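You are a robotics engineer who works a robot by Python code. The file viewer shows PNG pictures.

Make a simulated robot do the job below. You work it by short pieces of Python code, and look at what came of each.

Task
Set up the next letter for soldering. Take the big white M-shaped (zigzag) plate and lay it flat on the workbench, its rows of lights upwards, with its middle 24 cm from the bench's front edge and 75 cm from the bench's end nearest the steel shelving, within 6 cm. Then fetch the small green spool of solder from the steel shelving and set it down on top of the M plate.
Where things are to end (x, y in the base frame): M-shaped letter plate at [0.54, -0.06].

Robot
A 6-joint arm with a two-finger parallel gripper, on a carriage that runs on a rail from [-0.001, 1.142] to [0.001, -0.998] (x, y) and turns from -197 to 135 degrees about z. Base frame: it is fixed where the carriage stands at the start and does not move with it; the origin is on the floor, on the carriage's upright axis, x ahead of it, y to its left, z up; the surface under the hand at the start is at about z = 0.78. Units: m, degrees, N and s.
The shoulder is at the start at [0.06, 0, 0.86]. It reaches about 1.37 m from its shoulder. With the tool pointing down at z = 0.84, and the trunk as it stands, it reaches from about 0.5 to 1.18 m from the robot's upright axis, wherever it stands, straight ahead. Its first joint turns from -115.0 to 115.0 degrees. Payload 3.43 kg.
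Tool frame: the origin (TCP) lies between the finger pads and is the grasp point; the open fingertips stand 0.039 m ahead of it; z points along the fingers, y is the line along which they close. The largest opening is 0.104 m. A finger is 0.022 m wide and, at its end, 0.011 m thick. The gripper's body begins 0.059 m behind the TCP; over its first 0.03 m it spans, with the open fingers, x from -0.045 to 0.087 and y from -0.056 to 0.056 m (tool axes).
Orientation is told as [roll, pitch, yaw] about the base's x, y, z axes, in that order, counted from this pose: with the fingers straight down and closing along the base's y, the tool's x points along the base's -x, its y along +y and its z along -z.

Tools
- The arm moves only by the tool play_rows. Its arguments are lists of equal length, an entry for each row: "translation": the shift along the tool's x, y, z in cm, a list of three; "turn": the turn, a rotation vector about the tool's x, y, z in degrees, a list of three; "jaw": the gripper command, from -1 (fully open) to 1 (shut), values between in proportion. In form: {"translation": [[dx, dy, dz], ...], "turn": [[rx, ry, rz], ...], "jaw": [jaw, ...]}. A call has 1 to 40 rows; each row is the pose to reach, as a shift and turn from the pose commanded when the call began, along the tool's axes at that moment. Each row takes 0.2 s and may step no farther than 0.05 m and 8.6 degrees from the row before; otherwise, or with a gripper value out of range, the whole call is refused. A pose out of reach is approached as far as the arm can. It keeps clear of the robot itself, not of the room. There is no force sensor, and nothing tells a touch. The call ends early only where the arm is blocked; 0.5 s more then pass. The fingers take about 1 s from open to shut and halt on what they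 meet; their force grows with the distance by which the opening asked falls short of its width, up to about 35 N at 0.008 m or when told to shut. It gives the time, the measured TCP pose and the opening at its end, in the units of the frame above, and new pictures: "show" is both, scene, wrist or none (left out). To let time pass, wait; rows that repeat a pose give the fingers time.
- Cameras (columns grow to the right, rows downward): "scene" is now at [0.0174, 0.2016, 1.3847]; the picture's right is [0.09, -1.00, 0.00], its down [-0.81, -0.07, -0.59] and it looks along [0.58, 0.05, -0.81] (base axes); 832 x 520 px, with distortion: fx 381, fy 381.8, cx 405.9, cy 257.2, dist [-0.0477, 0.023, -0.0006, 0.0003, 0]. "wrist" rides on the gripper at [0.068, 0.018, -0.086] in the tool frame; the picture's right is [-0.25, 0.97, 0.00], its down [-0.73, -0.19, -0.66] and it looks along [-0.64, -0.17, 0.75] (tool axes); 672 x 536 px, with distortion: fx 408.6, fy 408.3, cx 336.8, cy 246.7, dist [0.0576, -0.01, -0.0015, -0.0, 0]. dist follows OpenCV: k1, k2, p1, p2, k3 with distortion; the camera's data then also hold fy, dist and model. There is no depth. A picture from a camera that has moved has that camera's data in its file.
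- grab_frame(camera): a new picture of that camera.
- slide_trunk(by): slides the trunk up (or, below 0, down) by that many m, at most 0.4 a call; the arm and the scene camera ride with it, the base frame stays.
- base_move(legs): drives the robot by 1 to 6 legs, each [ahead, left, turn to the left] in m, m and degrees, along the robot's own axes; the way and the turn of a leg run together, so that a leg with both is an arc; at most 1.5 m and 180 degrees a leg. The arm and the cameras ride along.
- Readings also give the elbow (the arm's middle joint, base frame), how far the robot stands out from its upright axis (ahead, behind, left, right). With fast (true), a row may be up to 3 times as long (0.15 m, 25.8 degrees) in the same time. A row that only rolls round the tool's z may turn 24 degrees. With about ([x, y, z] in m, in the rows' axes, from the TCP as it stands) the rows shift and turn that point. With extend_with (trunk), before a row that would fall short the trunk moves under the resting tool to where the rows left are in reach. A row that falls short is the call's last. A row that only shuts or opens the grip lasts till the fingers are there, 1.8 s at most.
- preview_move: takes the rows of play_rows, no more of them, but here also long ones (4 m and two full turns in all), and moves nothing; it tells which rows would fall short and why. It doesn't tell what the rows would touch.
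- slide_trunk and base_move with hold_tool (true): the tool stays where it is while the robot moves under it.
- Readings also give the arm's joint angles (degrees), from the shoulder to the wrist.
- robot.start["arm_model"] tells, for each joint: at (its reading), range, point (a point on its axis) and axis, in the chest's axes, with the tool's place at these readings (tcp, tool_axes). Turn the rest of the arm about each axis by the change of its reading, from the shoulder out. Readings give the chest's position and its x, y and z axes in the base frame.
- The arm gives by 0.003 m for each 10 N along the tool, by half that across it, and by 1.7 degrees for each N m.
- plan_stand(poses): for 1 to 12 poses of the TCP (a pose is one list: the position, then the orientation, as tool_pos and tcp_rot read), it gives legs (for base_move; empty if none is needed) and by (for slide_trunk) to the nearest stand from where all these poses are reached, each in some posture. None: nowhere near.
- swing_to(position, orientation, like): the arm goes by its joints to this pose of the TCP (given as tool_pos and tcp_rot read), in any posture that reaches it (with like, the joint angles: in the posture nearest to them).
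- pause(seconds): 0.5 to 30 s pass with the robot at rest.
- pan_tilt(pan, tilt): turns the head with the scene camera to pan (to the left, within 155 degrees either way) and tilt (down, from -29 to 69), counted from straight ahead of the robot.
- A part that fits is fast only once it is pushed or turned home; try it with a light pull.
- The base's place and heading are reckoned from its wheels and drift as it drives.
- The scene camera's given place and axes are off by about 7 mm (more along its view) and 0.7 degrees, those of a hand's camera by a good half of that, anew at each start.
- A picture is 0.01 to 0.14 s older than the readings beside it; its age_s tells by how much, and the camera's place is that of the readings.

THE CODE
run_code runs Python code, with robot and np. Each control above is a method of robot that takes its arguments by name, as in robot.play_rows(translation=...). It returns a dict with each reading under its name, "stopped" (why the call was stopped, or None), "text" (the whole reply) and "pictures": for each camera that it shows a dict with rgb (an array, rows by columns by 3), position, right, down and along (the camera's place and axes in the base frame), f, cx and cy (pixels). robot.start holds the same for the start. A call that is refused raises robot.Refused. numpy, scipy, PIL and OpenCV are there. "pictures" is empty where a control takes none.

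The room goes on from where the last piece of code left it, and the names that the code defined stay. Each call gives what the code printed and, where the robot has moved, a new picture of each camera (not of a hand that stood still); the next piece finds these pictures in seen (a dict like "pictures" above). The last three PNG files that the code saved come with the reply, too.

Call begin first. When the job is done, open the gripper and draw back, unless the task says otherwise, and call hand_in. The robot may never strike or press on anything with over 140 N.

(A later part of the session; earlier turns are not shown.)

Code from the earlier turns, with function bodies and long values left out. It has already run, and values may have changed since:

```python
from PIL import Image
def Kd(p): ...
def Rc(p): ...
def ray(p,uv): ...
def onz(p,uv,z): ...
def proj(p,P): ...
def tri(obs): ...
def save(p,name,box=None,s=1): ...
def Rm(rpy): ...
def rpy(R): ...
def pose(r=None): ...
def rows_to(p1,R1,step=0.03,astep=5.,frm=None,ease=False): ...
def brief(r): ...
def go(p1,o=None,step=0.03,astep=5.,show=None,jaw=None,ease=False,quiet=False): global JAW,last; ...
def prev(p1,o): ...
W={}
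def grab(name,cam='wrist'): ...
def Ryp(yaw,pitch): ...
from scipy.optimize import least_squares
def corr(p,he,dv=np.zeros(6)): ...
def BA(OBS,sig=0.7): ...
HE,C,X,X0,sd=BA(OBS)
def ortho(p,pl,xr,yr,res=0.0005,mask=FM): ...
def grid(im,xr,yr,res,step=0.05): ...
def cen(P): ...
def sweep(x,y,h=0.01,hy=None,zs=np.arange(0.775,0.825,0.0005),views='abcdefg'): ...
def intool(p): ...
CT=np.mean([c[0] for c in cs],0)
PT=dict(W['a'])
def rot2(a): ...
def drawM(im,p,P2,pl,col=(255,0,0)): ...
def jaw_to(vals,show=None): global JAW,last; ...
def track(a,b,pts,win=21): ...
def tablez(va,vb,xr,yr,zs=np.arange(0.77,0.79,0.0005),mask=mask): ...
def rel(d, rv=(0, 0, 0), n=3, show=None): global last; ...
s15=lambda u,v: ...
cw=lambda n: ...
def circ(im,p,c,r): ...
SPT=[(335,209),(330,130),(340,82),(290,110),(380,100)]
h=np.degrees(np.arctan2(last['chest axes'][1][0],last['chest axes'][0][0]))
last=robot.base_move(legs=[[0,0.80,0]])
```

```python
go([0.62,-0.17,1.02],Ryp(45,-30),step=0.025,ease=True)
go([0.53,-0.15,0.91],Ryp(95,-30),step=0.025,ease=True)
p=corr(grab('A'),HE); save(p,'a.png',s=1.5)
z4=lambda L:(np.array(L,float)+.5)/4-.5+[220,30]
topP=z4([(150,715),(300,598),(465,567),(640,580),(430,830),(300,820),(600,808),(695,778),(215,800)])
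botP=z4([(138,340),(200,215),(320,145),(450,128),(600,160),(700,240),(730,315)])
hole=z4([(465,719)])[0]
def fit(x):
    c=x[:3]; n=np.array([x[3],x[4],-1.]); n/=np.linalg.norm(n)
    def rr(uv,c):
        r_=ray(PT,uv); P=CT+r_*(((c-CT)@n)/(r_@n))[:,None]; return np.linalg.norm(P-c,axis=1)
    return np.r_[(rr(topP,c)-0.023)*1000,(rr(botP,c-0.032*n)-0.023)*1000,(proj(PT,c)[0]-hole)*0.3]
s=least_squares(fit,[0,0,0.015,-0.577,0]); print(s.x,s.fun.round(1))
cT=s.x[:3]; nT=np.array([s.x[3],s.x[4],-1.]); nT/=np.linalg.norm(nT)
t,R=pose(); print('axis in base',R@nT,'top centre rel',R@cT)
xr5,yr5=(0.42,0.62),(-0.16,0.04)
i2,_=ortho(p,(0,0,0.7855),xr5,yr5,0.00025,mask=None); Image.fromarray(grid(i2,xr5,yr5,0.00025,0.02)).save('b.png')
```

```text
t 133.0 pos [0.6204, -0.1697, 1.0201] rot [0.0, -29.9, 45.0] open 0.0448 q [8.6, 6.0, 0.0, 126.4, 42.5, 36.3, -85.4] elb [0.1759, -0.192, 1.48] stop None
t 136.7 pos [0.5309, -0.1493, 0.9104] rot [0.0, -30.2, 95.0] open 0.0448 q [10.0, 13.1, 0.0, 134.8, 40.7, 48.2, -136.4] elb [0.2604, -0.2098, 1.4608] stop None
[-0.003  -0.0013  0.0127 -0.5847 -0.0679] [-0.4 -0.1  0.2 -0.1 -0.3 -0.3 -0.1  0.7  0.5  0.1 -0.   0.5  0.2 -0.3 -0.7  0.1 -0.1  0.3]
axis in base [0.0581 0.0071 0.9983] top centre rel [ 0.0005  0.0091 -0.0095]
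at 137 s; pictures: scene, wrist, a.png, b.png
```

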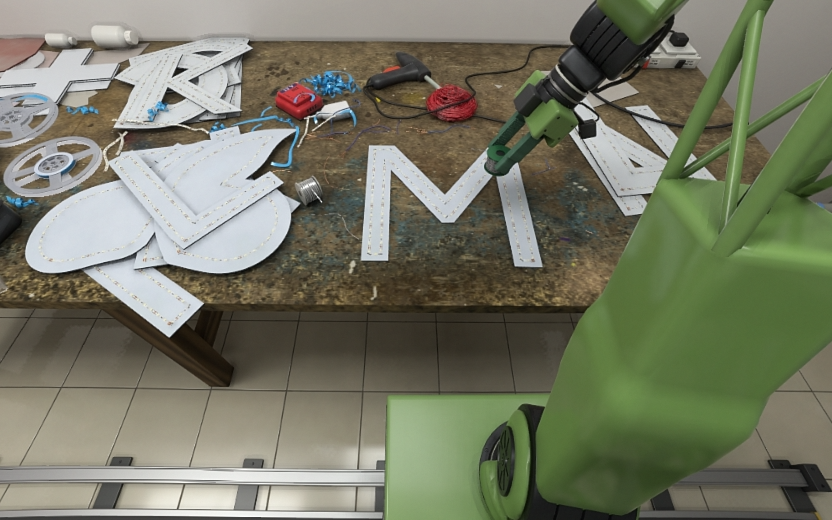

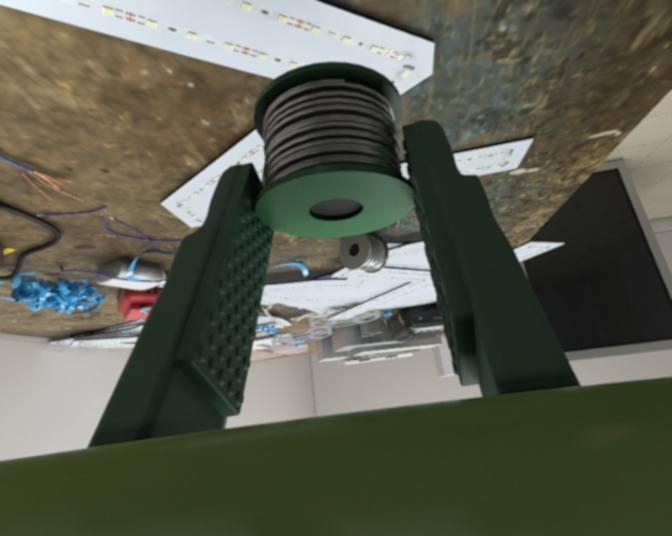

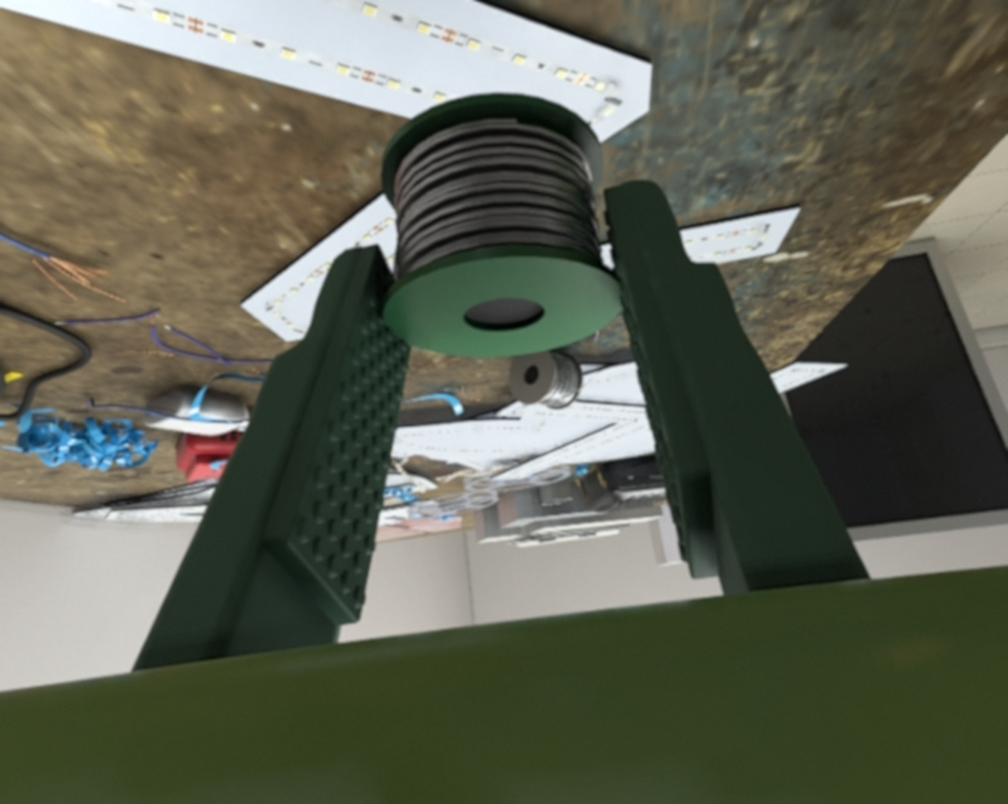

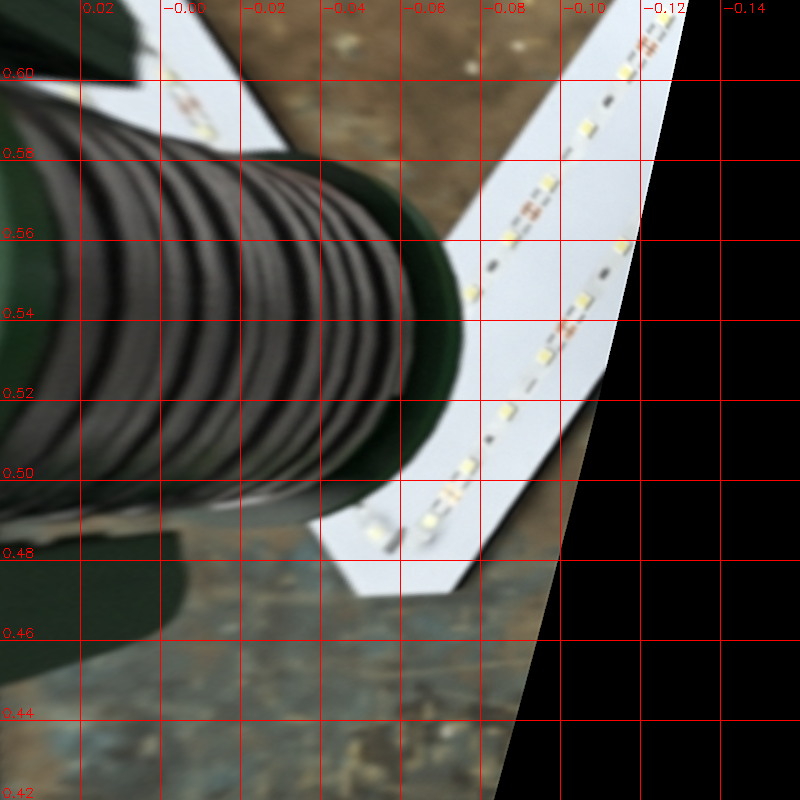

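```python
go([0.513,-0.071,0.87],Ryp(95,-30),step=0.015,ease=True); grab('B')
go([0.513,-0.071,0.840],Ryp(95,-30),step=0.008)
p=corr(grab('C'),HE); im=p['rgb'].copy(); t,R=pose()
foot=t+R@(cT-0.032*nT); print(foot)
circ(im,p,[foot[0],foot[1],0.7855],0.023)
Image.fromarray(im).resize((1008,804),Image.LANCZOS).save('a.png')
i2,_=ortho(p,(0,0,0.7855),xr5,yr5,0.00025,mask=None); Image.fromarray(grid(i2,xr5,yr5,0.00025,0.02)).save('b.png')
save(grab('s3','scene'),'c.png',(380,130,540,270),6)
```

```text
t 138.9 pos [0.5131, -0.0705, 0.8696] rot [0.0, -30.1, 94.9] open 0.0448 q [0.7, 15.2, 0.0, 139.9, 50.9, 39.9, -139.2] elb [0.2838, -0.1767, 1.4541] stop None
t 140.2 pos [0.5128, -0.0723, 0.84] rot [0.0, -30.1, 94.9] open 0.0448 q [0.8, 18.1, 0.0, 141.6, 55.4, 37.2, -145.2] elb [0.3163, -0.1794, 1.4405] stop None
[ 0.5115 -0.0635  0.7986]
at 140 s; pictures: scene, wrist, a.png, b.png, c.png
```

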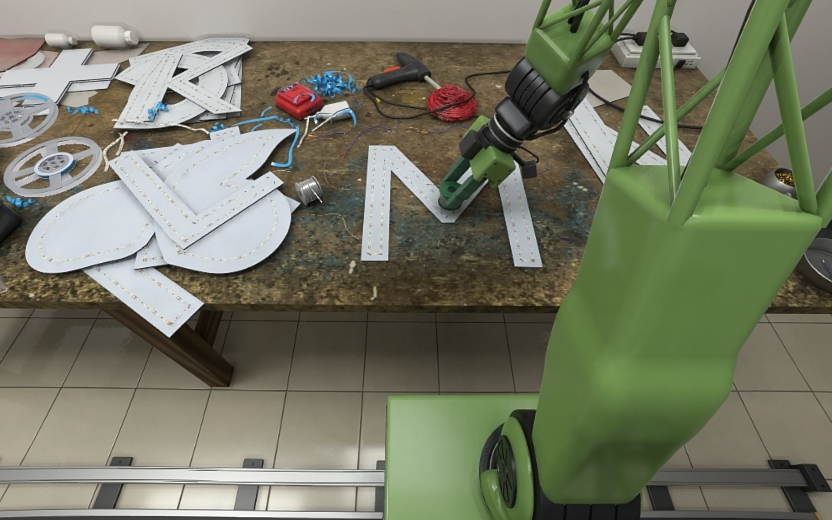

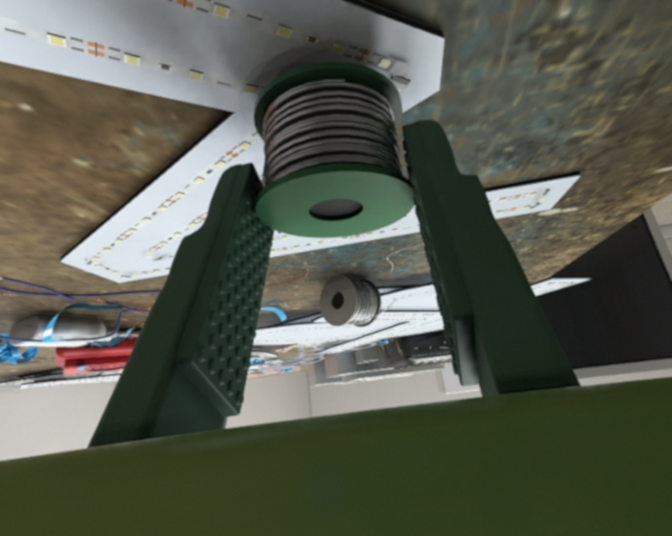

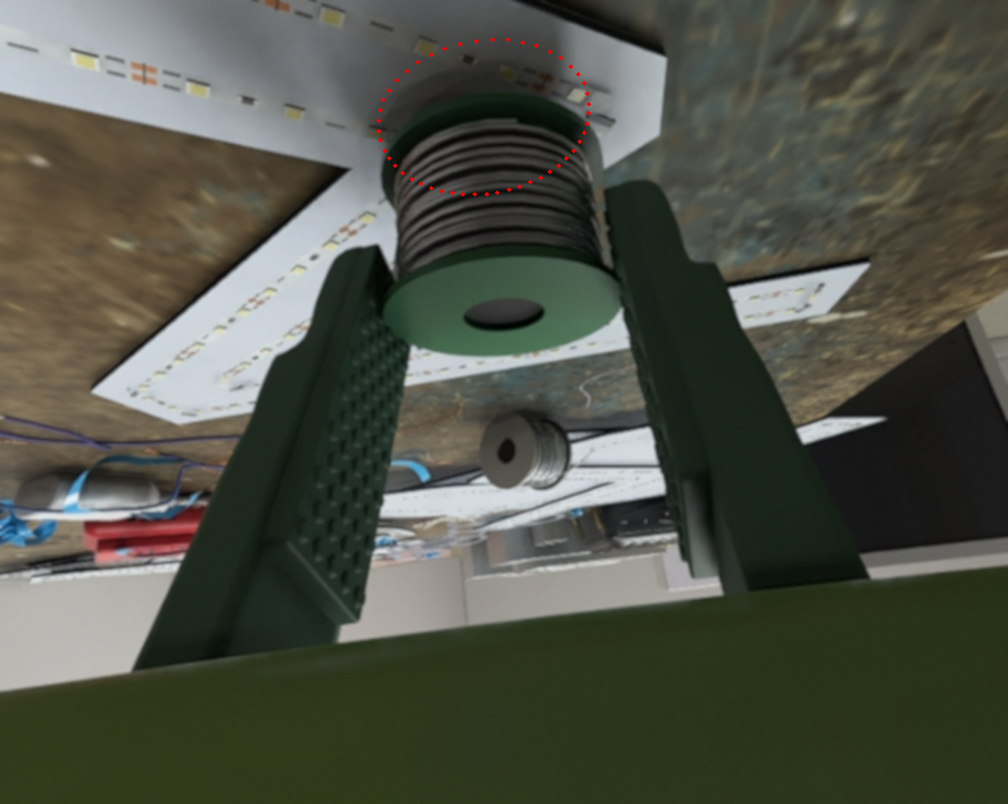

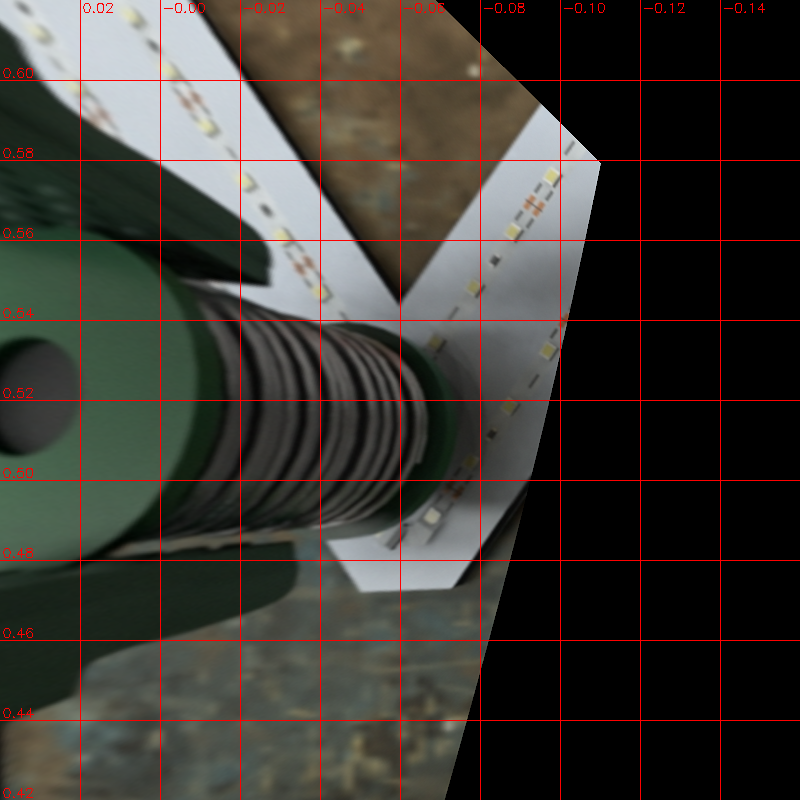

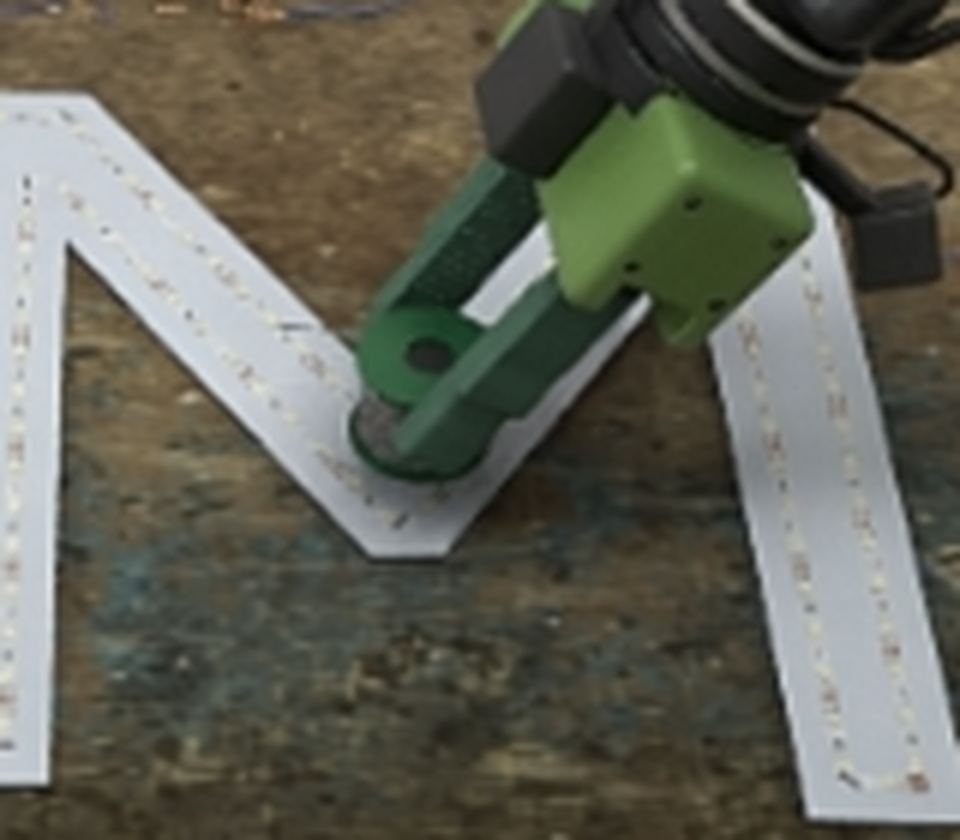

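```python
rel([0,0.002,-0.009],n=4); a=grab('D')
BP2=[(96,50),(132,62),(196,78),(520,60),(560,110),(480,30)]
for i in range(4):
    rel([0,0,-0.0017],n=2); b=grab('D%d'%i)
    d=track(a,b,BP2,25); sp=track(W['C'],b,SPT,21)
    print('  scene',d.astype(float).round(1).tolist(),'spool',sp.astype(float).round(1).tolist()); a=b
    if last['tool_pos'][2]<0.8275 or np.abs(sp).max()>1.0: break
```

```text
t 141.4 pos [0.5131, -0.071, 0.8321] rot [0.0, -30.1, 94.9] open 0.0448 q [0.5, 18.9, 0.0, 142.0, 57.0, 36.4, -146.8] elb [0.3271, -0.1778, 1.4399] stop None
t 142.1 pos [0.5121, -0.0701, 0.8299] rot [0.0, -30.1, 94.9] open 0.0448 q [0.5, 19.1, 0.0, 142.2, 57.5, 36.2, -147.3] elb [0.328, -0.1772, 1.4374] stop None
  scene [[-4.2, 6.8], [-3.8, 6.7], [-2.9, 6.4], [-0.7, 5.6], [-0.3, 4.9], [-1.2, 6.2]] spool [[-0.1, 0.0], [-0.1, 0.0], [0.0, 0.1], [-0.0, 0.1], [0.1, 0.1]]
t 142.6 pos [0.5137, -0.0717, 0.8287] rot [0.0, -30.1, 94.9] open 0.0448 q [0.6, 19.3, 0.0, 142.3, 57.7, 36.1, -147.7] elb [0.3332, -0.177, 1.435] stop None
  scene [[2.4, 7.8], [2.6, 7.2], [1.1, 4.6], [1.2, 6.5], [0.9, 5.1], [1.4, 7.4]] spool [[-0.1, 0.0], [0.3, -0.0], [0.0, 0.1], [-0.0, 0.1], [-0.0, 0.0]]
t 143.1 pos [0.5137, -0.0717, 0.8285] rot [-0.1, -30.1, 95.0] open 0.0448 q [0.6, 19.3, 0.0, 142.3, 57.9, 36.0, -148.0] elb [0.3339, -0.1785, 1.4359] stop None
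  scene [[-0.4, 0.3], [-1.1, -0.3], [-0.4, -0.4], [0.3, 0.6], [0.2, 0.7], [0.3, 0.6]] spool [[-0.1, 0.0], [0.4, -0.0], [0.0, 0.1], [-0.0, 0.1], [-0.1, -0.0]]
t 143.8 pos [0.5136, -0.0719, 0.8284] rot [-0.4, -30.2, 95.1] open 0.0448 q [0.7, 19.4, 0.0, 142.4, 58.4, 36.1, -148.7] elb [0.3339, -0.1785, 1.4359] stop None
  scene [[0.7, 0.7], [1.1, 0.1], [0.4, 0.8], [0.6, 0.4], [0.5, 0.5], [0.5, 0.6]] spool [[0.0, 0.0], [0.4, 0.0], [0.0, 0.1], [-0.0, 0.1], [-0.0, 0.0]]
at 144 s; pictures: scene, wrist
```

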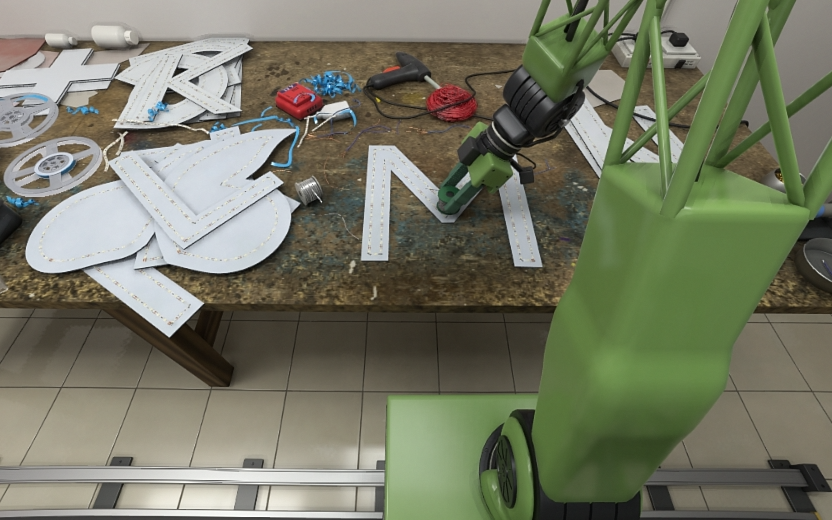

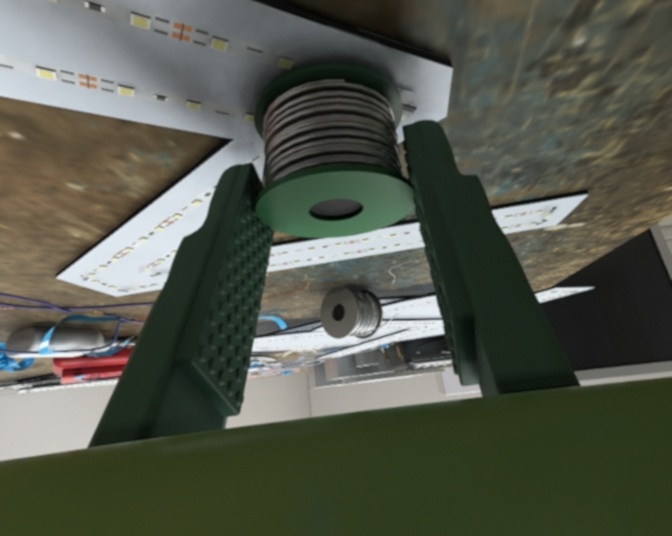

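```python
rel([0,0,0.0028],n=2)
jaw_to([0.3,0.22,0.16,0.1,0.05,0,-0.15,-0.35,-0.6,-0.6])
save(grab('E'),'a.png')
rel([0.002,-0.02,0.06],n=6)
go([0.56,-0.13,1.0],Ryp(60,-10),jaw=-1,step=0.025)
go([0.54,-0.11,1.06],[0,33,0],step=0.025)
p=corr(grab('F'),HE); save(p,'b.png',s=1.5)
save(grab('s4','scene'),'c.png',(330,110,570,300),5)
```

```text
t 144.4 pos [0.5139, -0.0719, 0.8286] rot [-0.1, -30.1, 95.0] open 0.0448 q [0.6, 19.3, 0.0, 142.3, 57.8, 36.1, -148.0] elb [0.3324, -0.1743, 1.4366] stop None
t 147.5 pos [0.5127, -0.0712, 0.827] rot [-0.3, -29.7, 94.9] open 0.0828 q [0.4, 19.3, 0.0, 142.4, 58.0, 35.7, -148.0] elb [0.3336, -0.1767, 1.4336] stop None
t 149.2 pos [0.5159, -0.092, 0.8899] rot [-0.3, -29.7, 94.9] open 0.0828 q [2.9, 13.6, 0.0, 138.4, 46.9, 42.3, -136.8] elb [0.2678, -0.1835, 1.4596] stop None
t 151.2 pos [0.5597, -0.1297, 0.9963] rot [0.4, -9.9, 60.0] open 0.104 q [-1.3, 5.3, 0.0, 126.9, 12.5, 43.6, -67.1] elb [0.1706, -0.172, 1.4819] stop None
t 154.8 pos [0.5401, -0.1077, 1.0612] rot [-0.4, 32.8, 0.1] open 0.104 q [-6.3, 12.5, 0.0, 111.9, 3.2, 88.3, 5.6] elb [0.2551, -0.1518, 1.4642] stop None
at 155 s; pictures: scene, wrist, a.png, b.png, c.png
```

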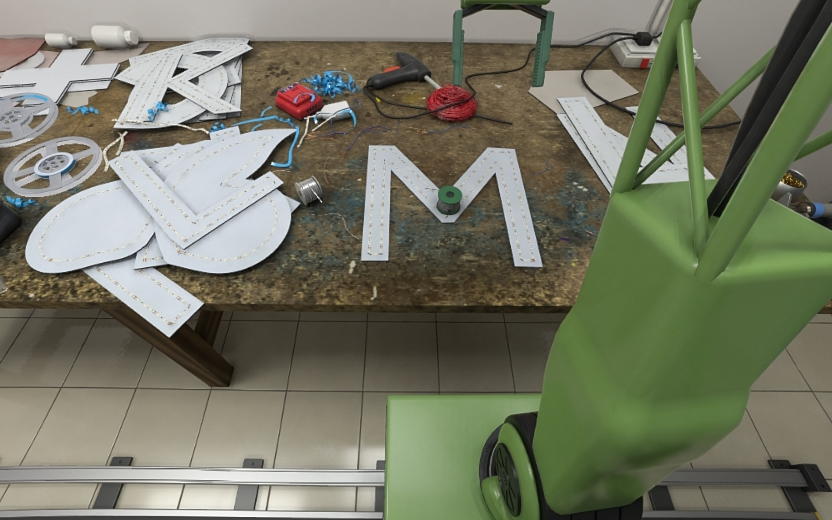

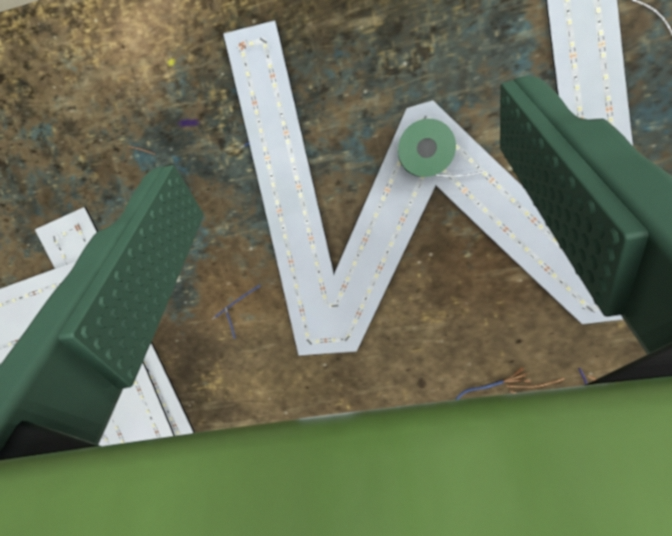

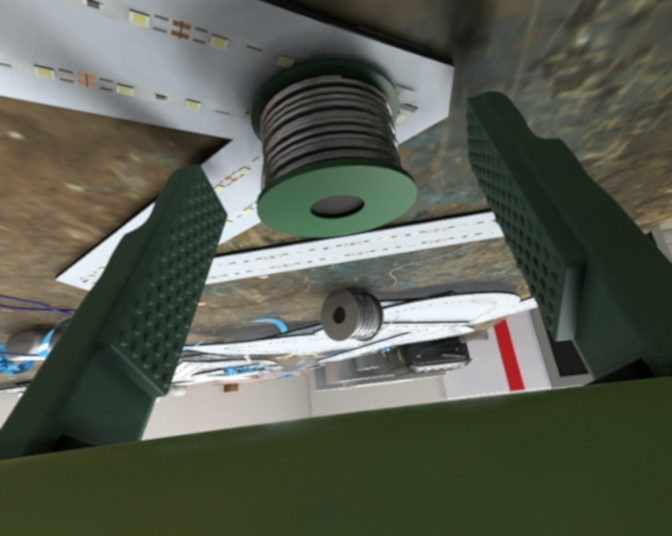

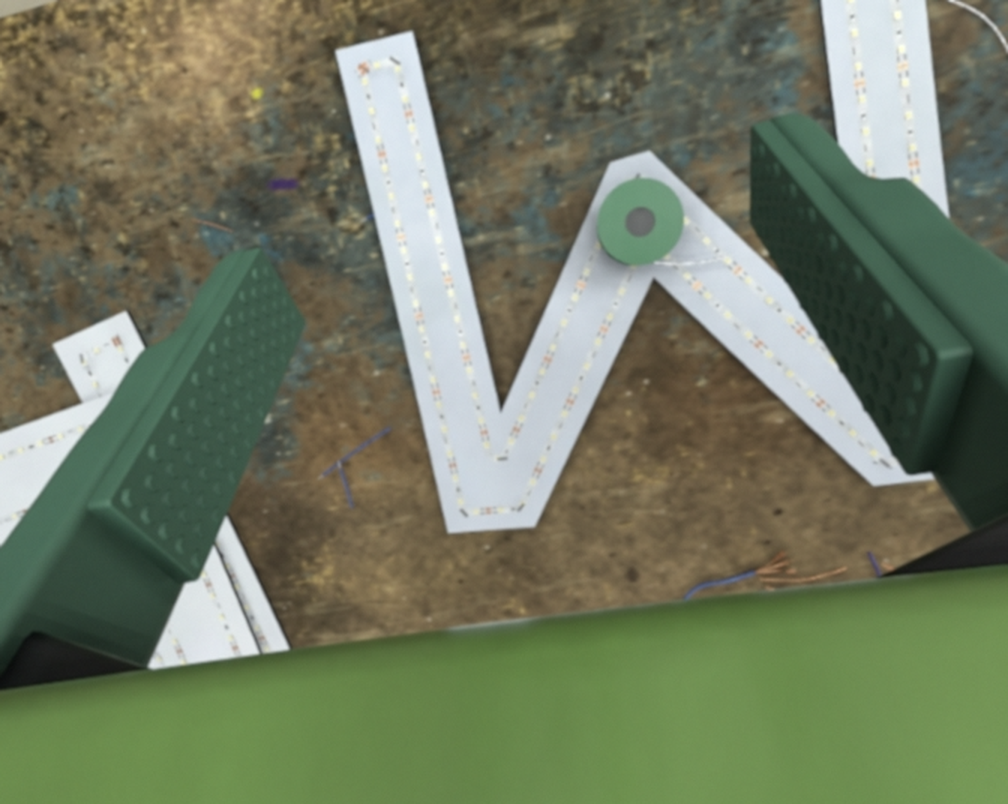

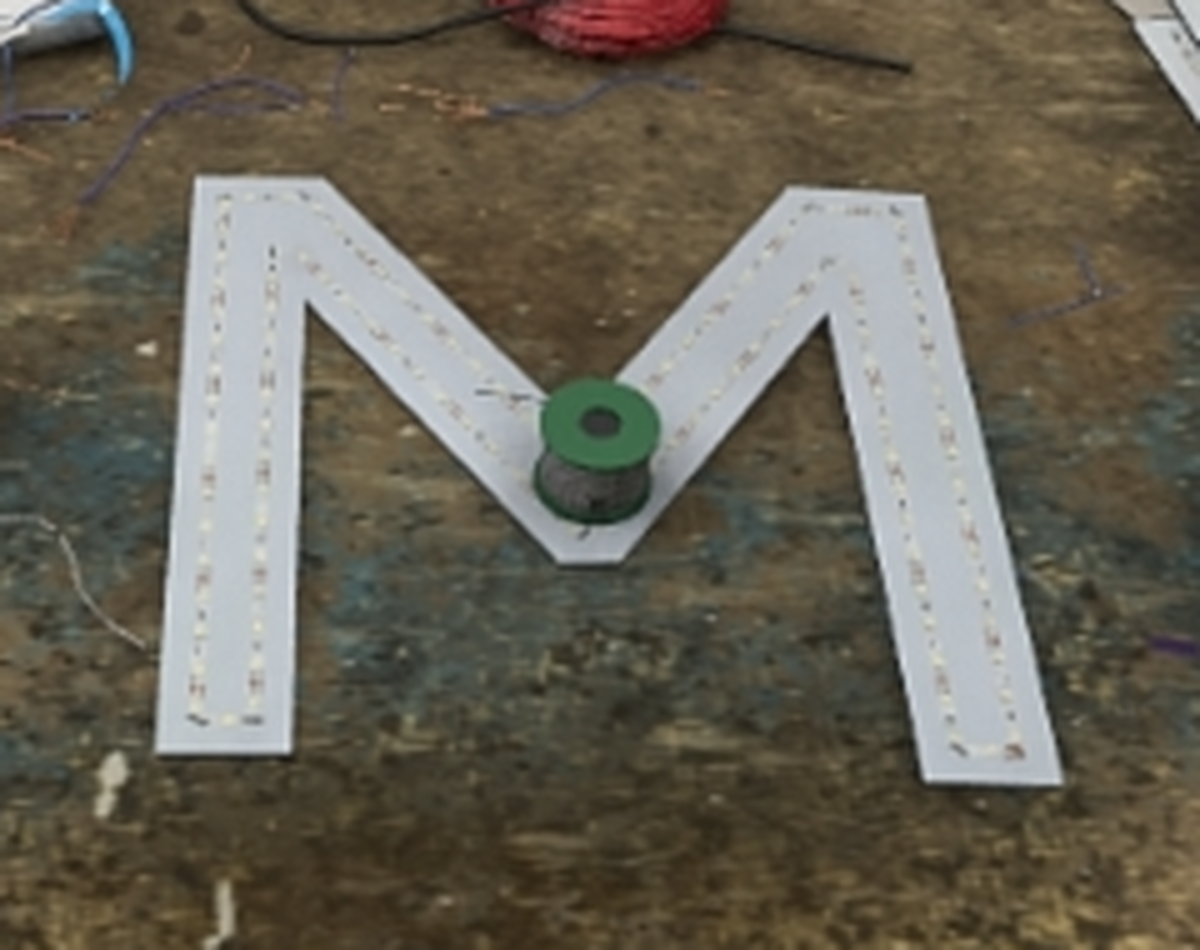

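```python
s=W['s4']
c5=(np.array([(196,177),(324,178),(787,187),(923,195),(1063,785),(923,780),(292,753),(156,753)])+.5)/5-.5+[330,110]
P=onz(s,c5,0.785); ctr=(P.min(0)+P.max(0))/2
edge=onz(s,[(300,305),(450,306),(560,308)],0.78)
print('middle',ctr,'front edge x',edge[:,0],'from front',ctr[0]-edge[:,0].mean(),'from end',ctr[1]+0.805)
last=robot.pause(seconds=3); s2=grab('s5','scene')
print(track(s,s2,[(450,194),(370,147),(540,265)],15).round(2))
```

```text
middle [ 0.5311 -0.0538  0.785 ] front edge x [0.3001 0.3006 0.2978] from front 0.23160800049444408 from end 0.7512154909102626
[[-0.04 -0.02]
 [ 0.02 -0.04]
 [ 0.03 -0.01]]
at 158 s; pictures: scene, wrist
```

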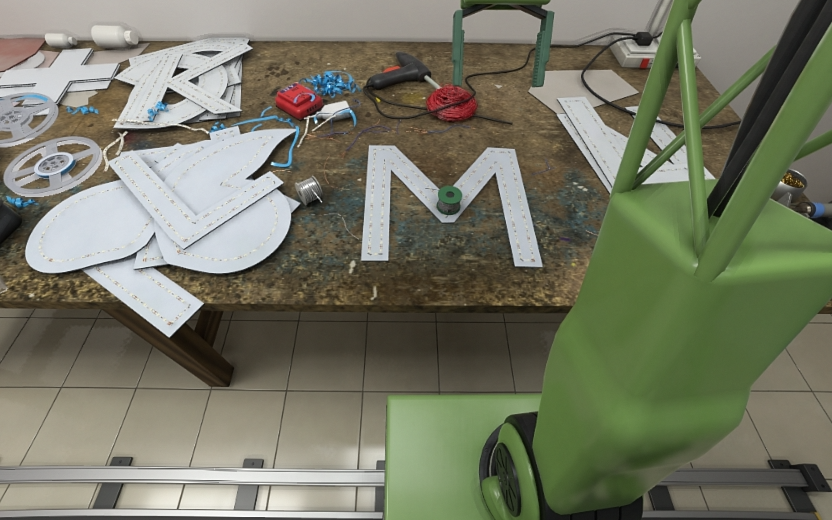

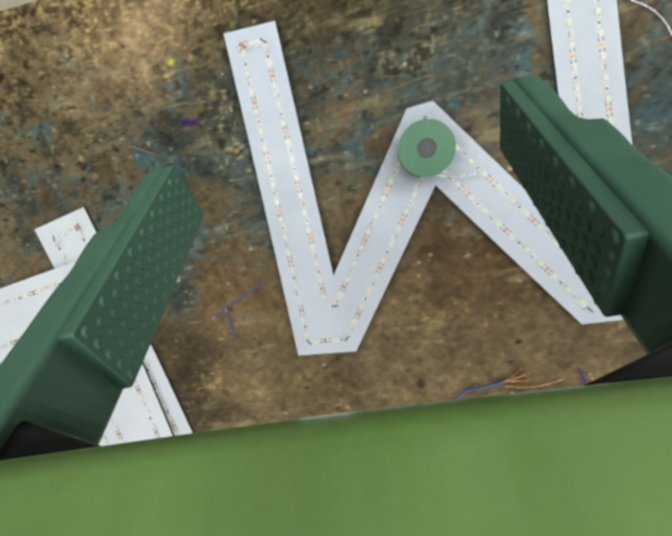

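Request:
hand_in()

```text
Handed in.
```

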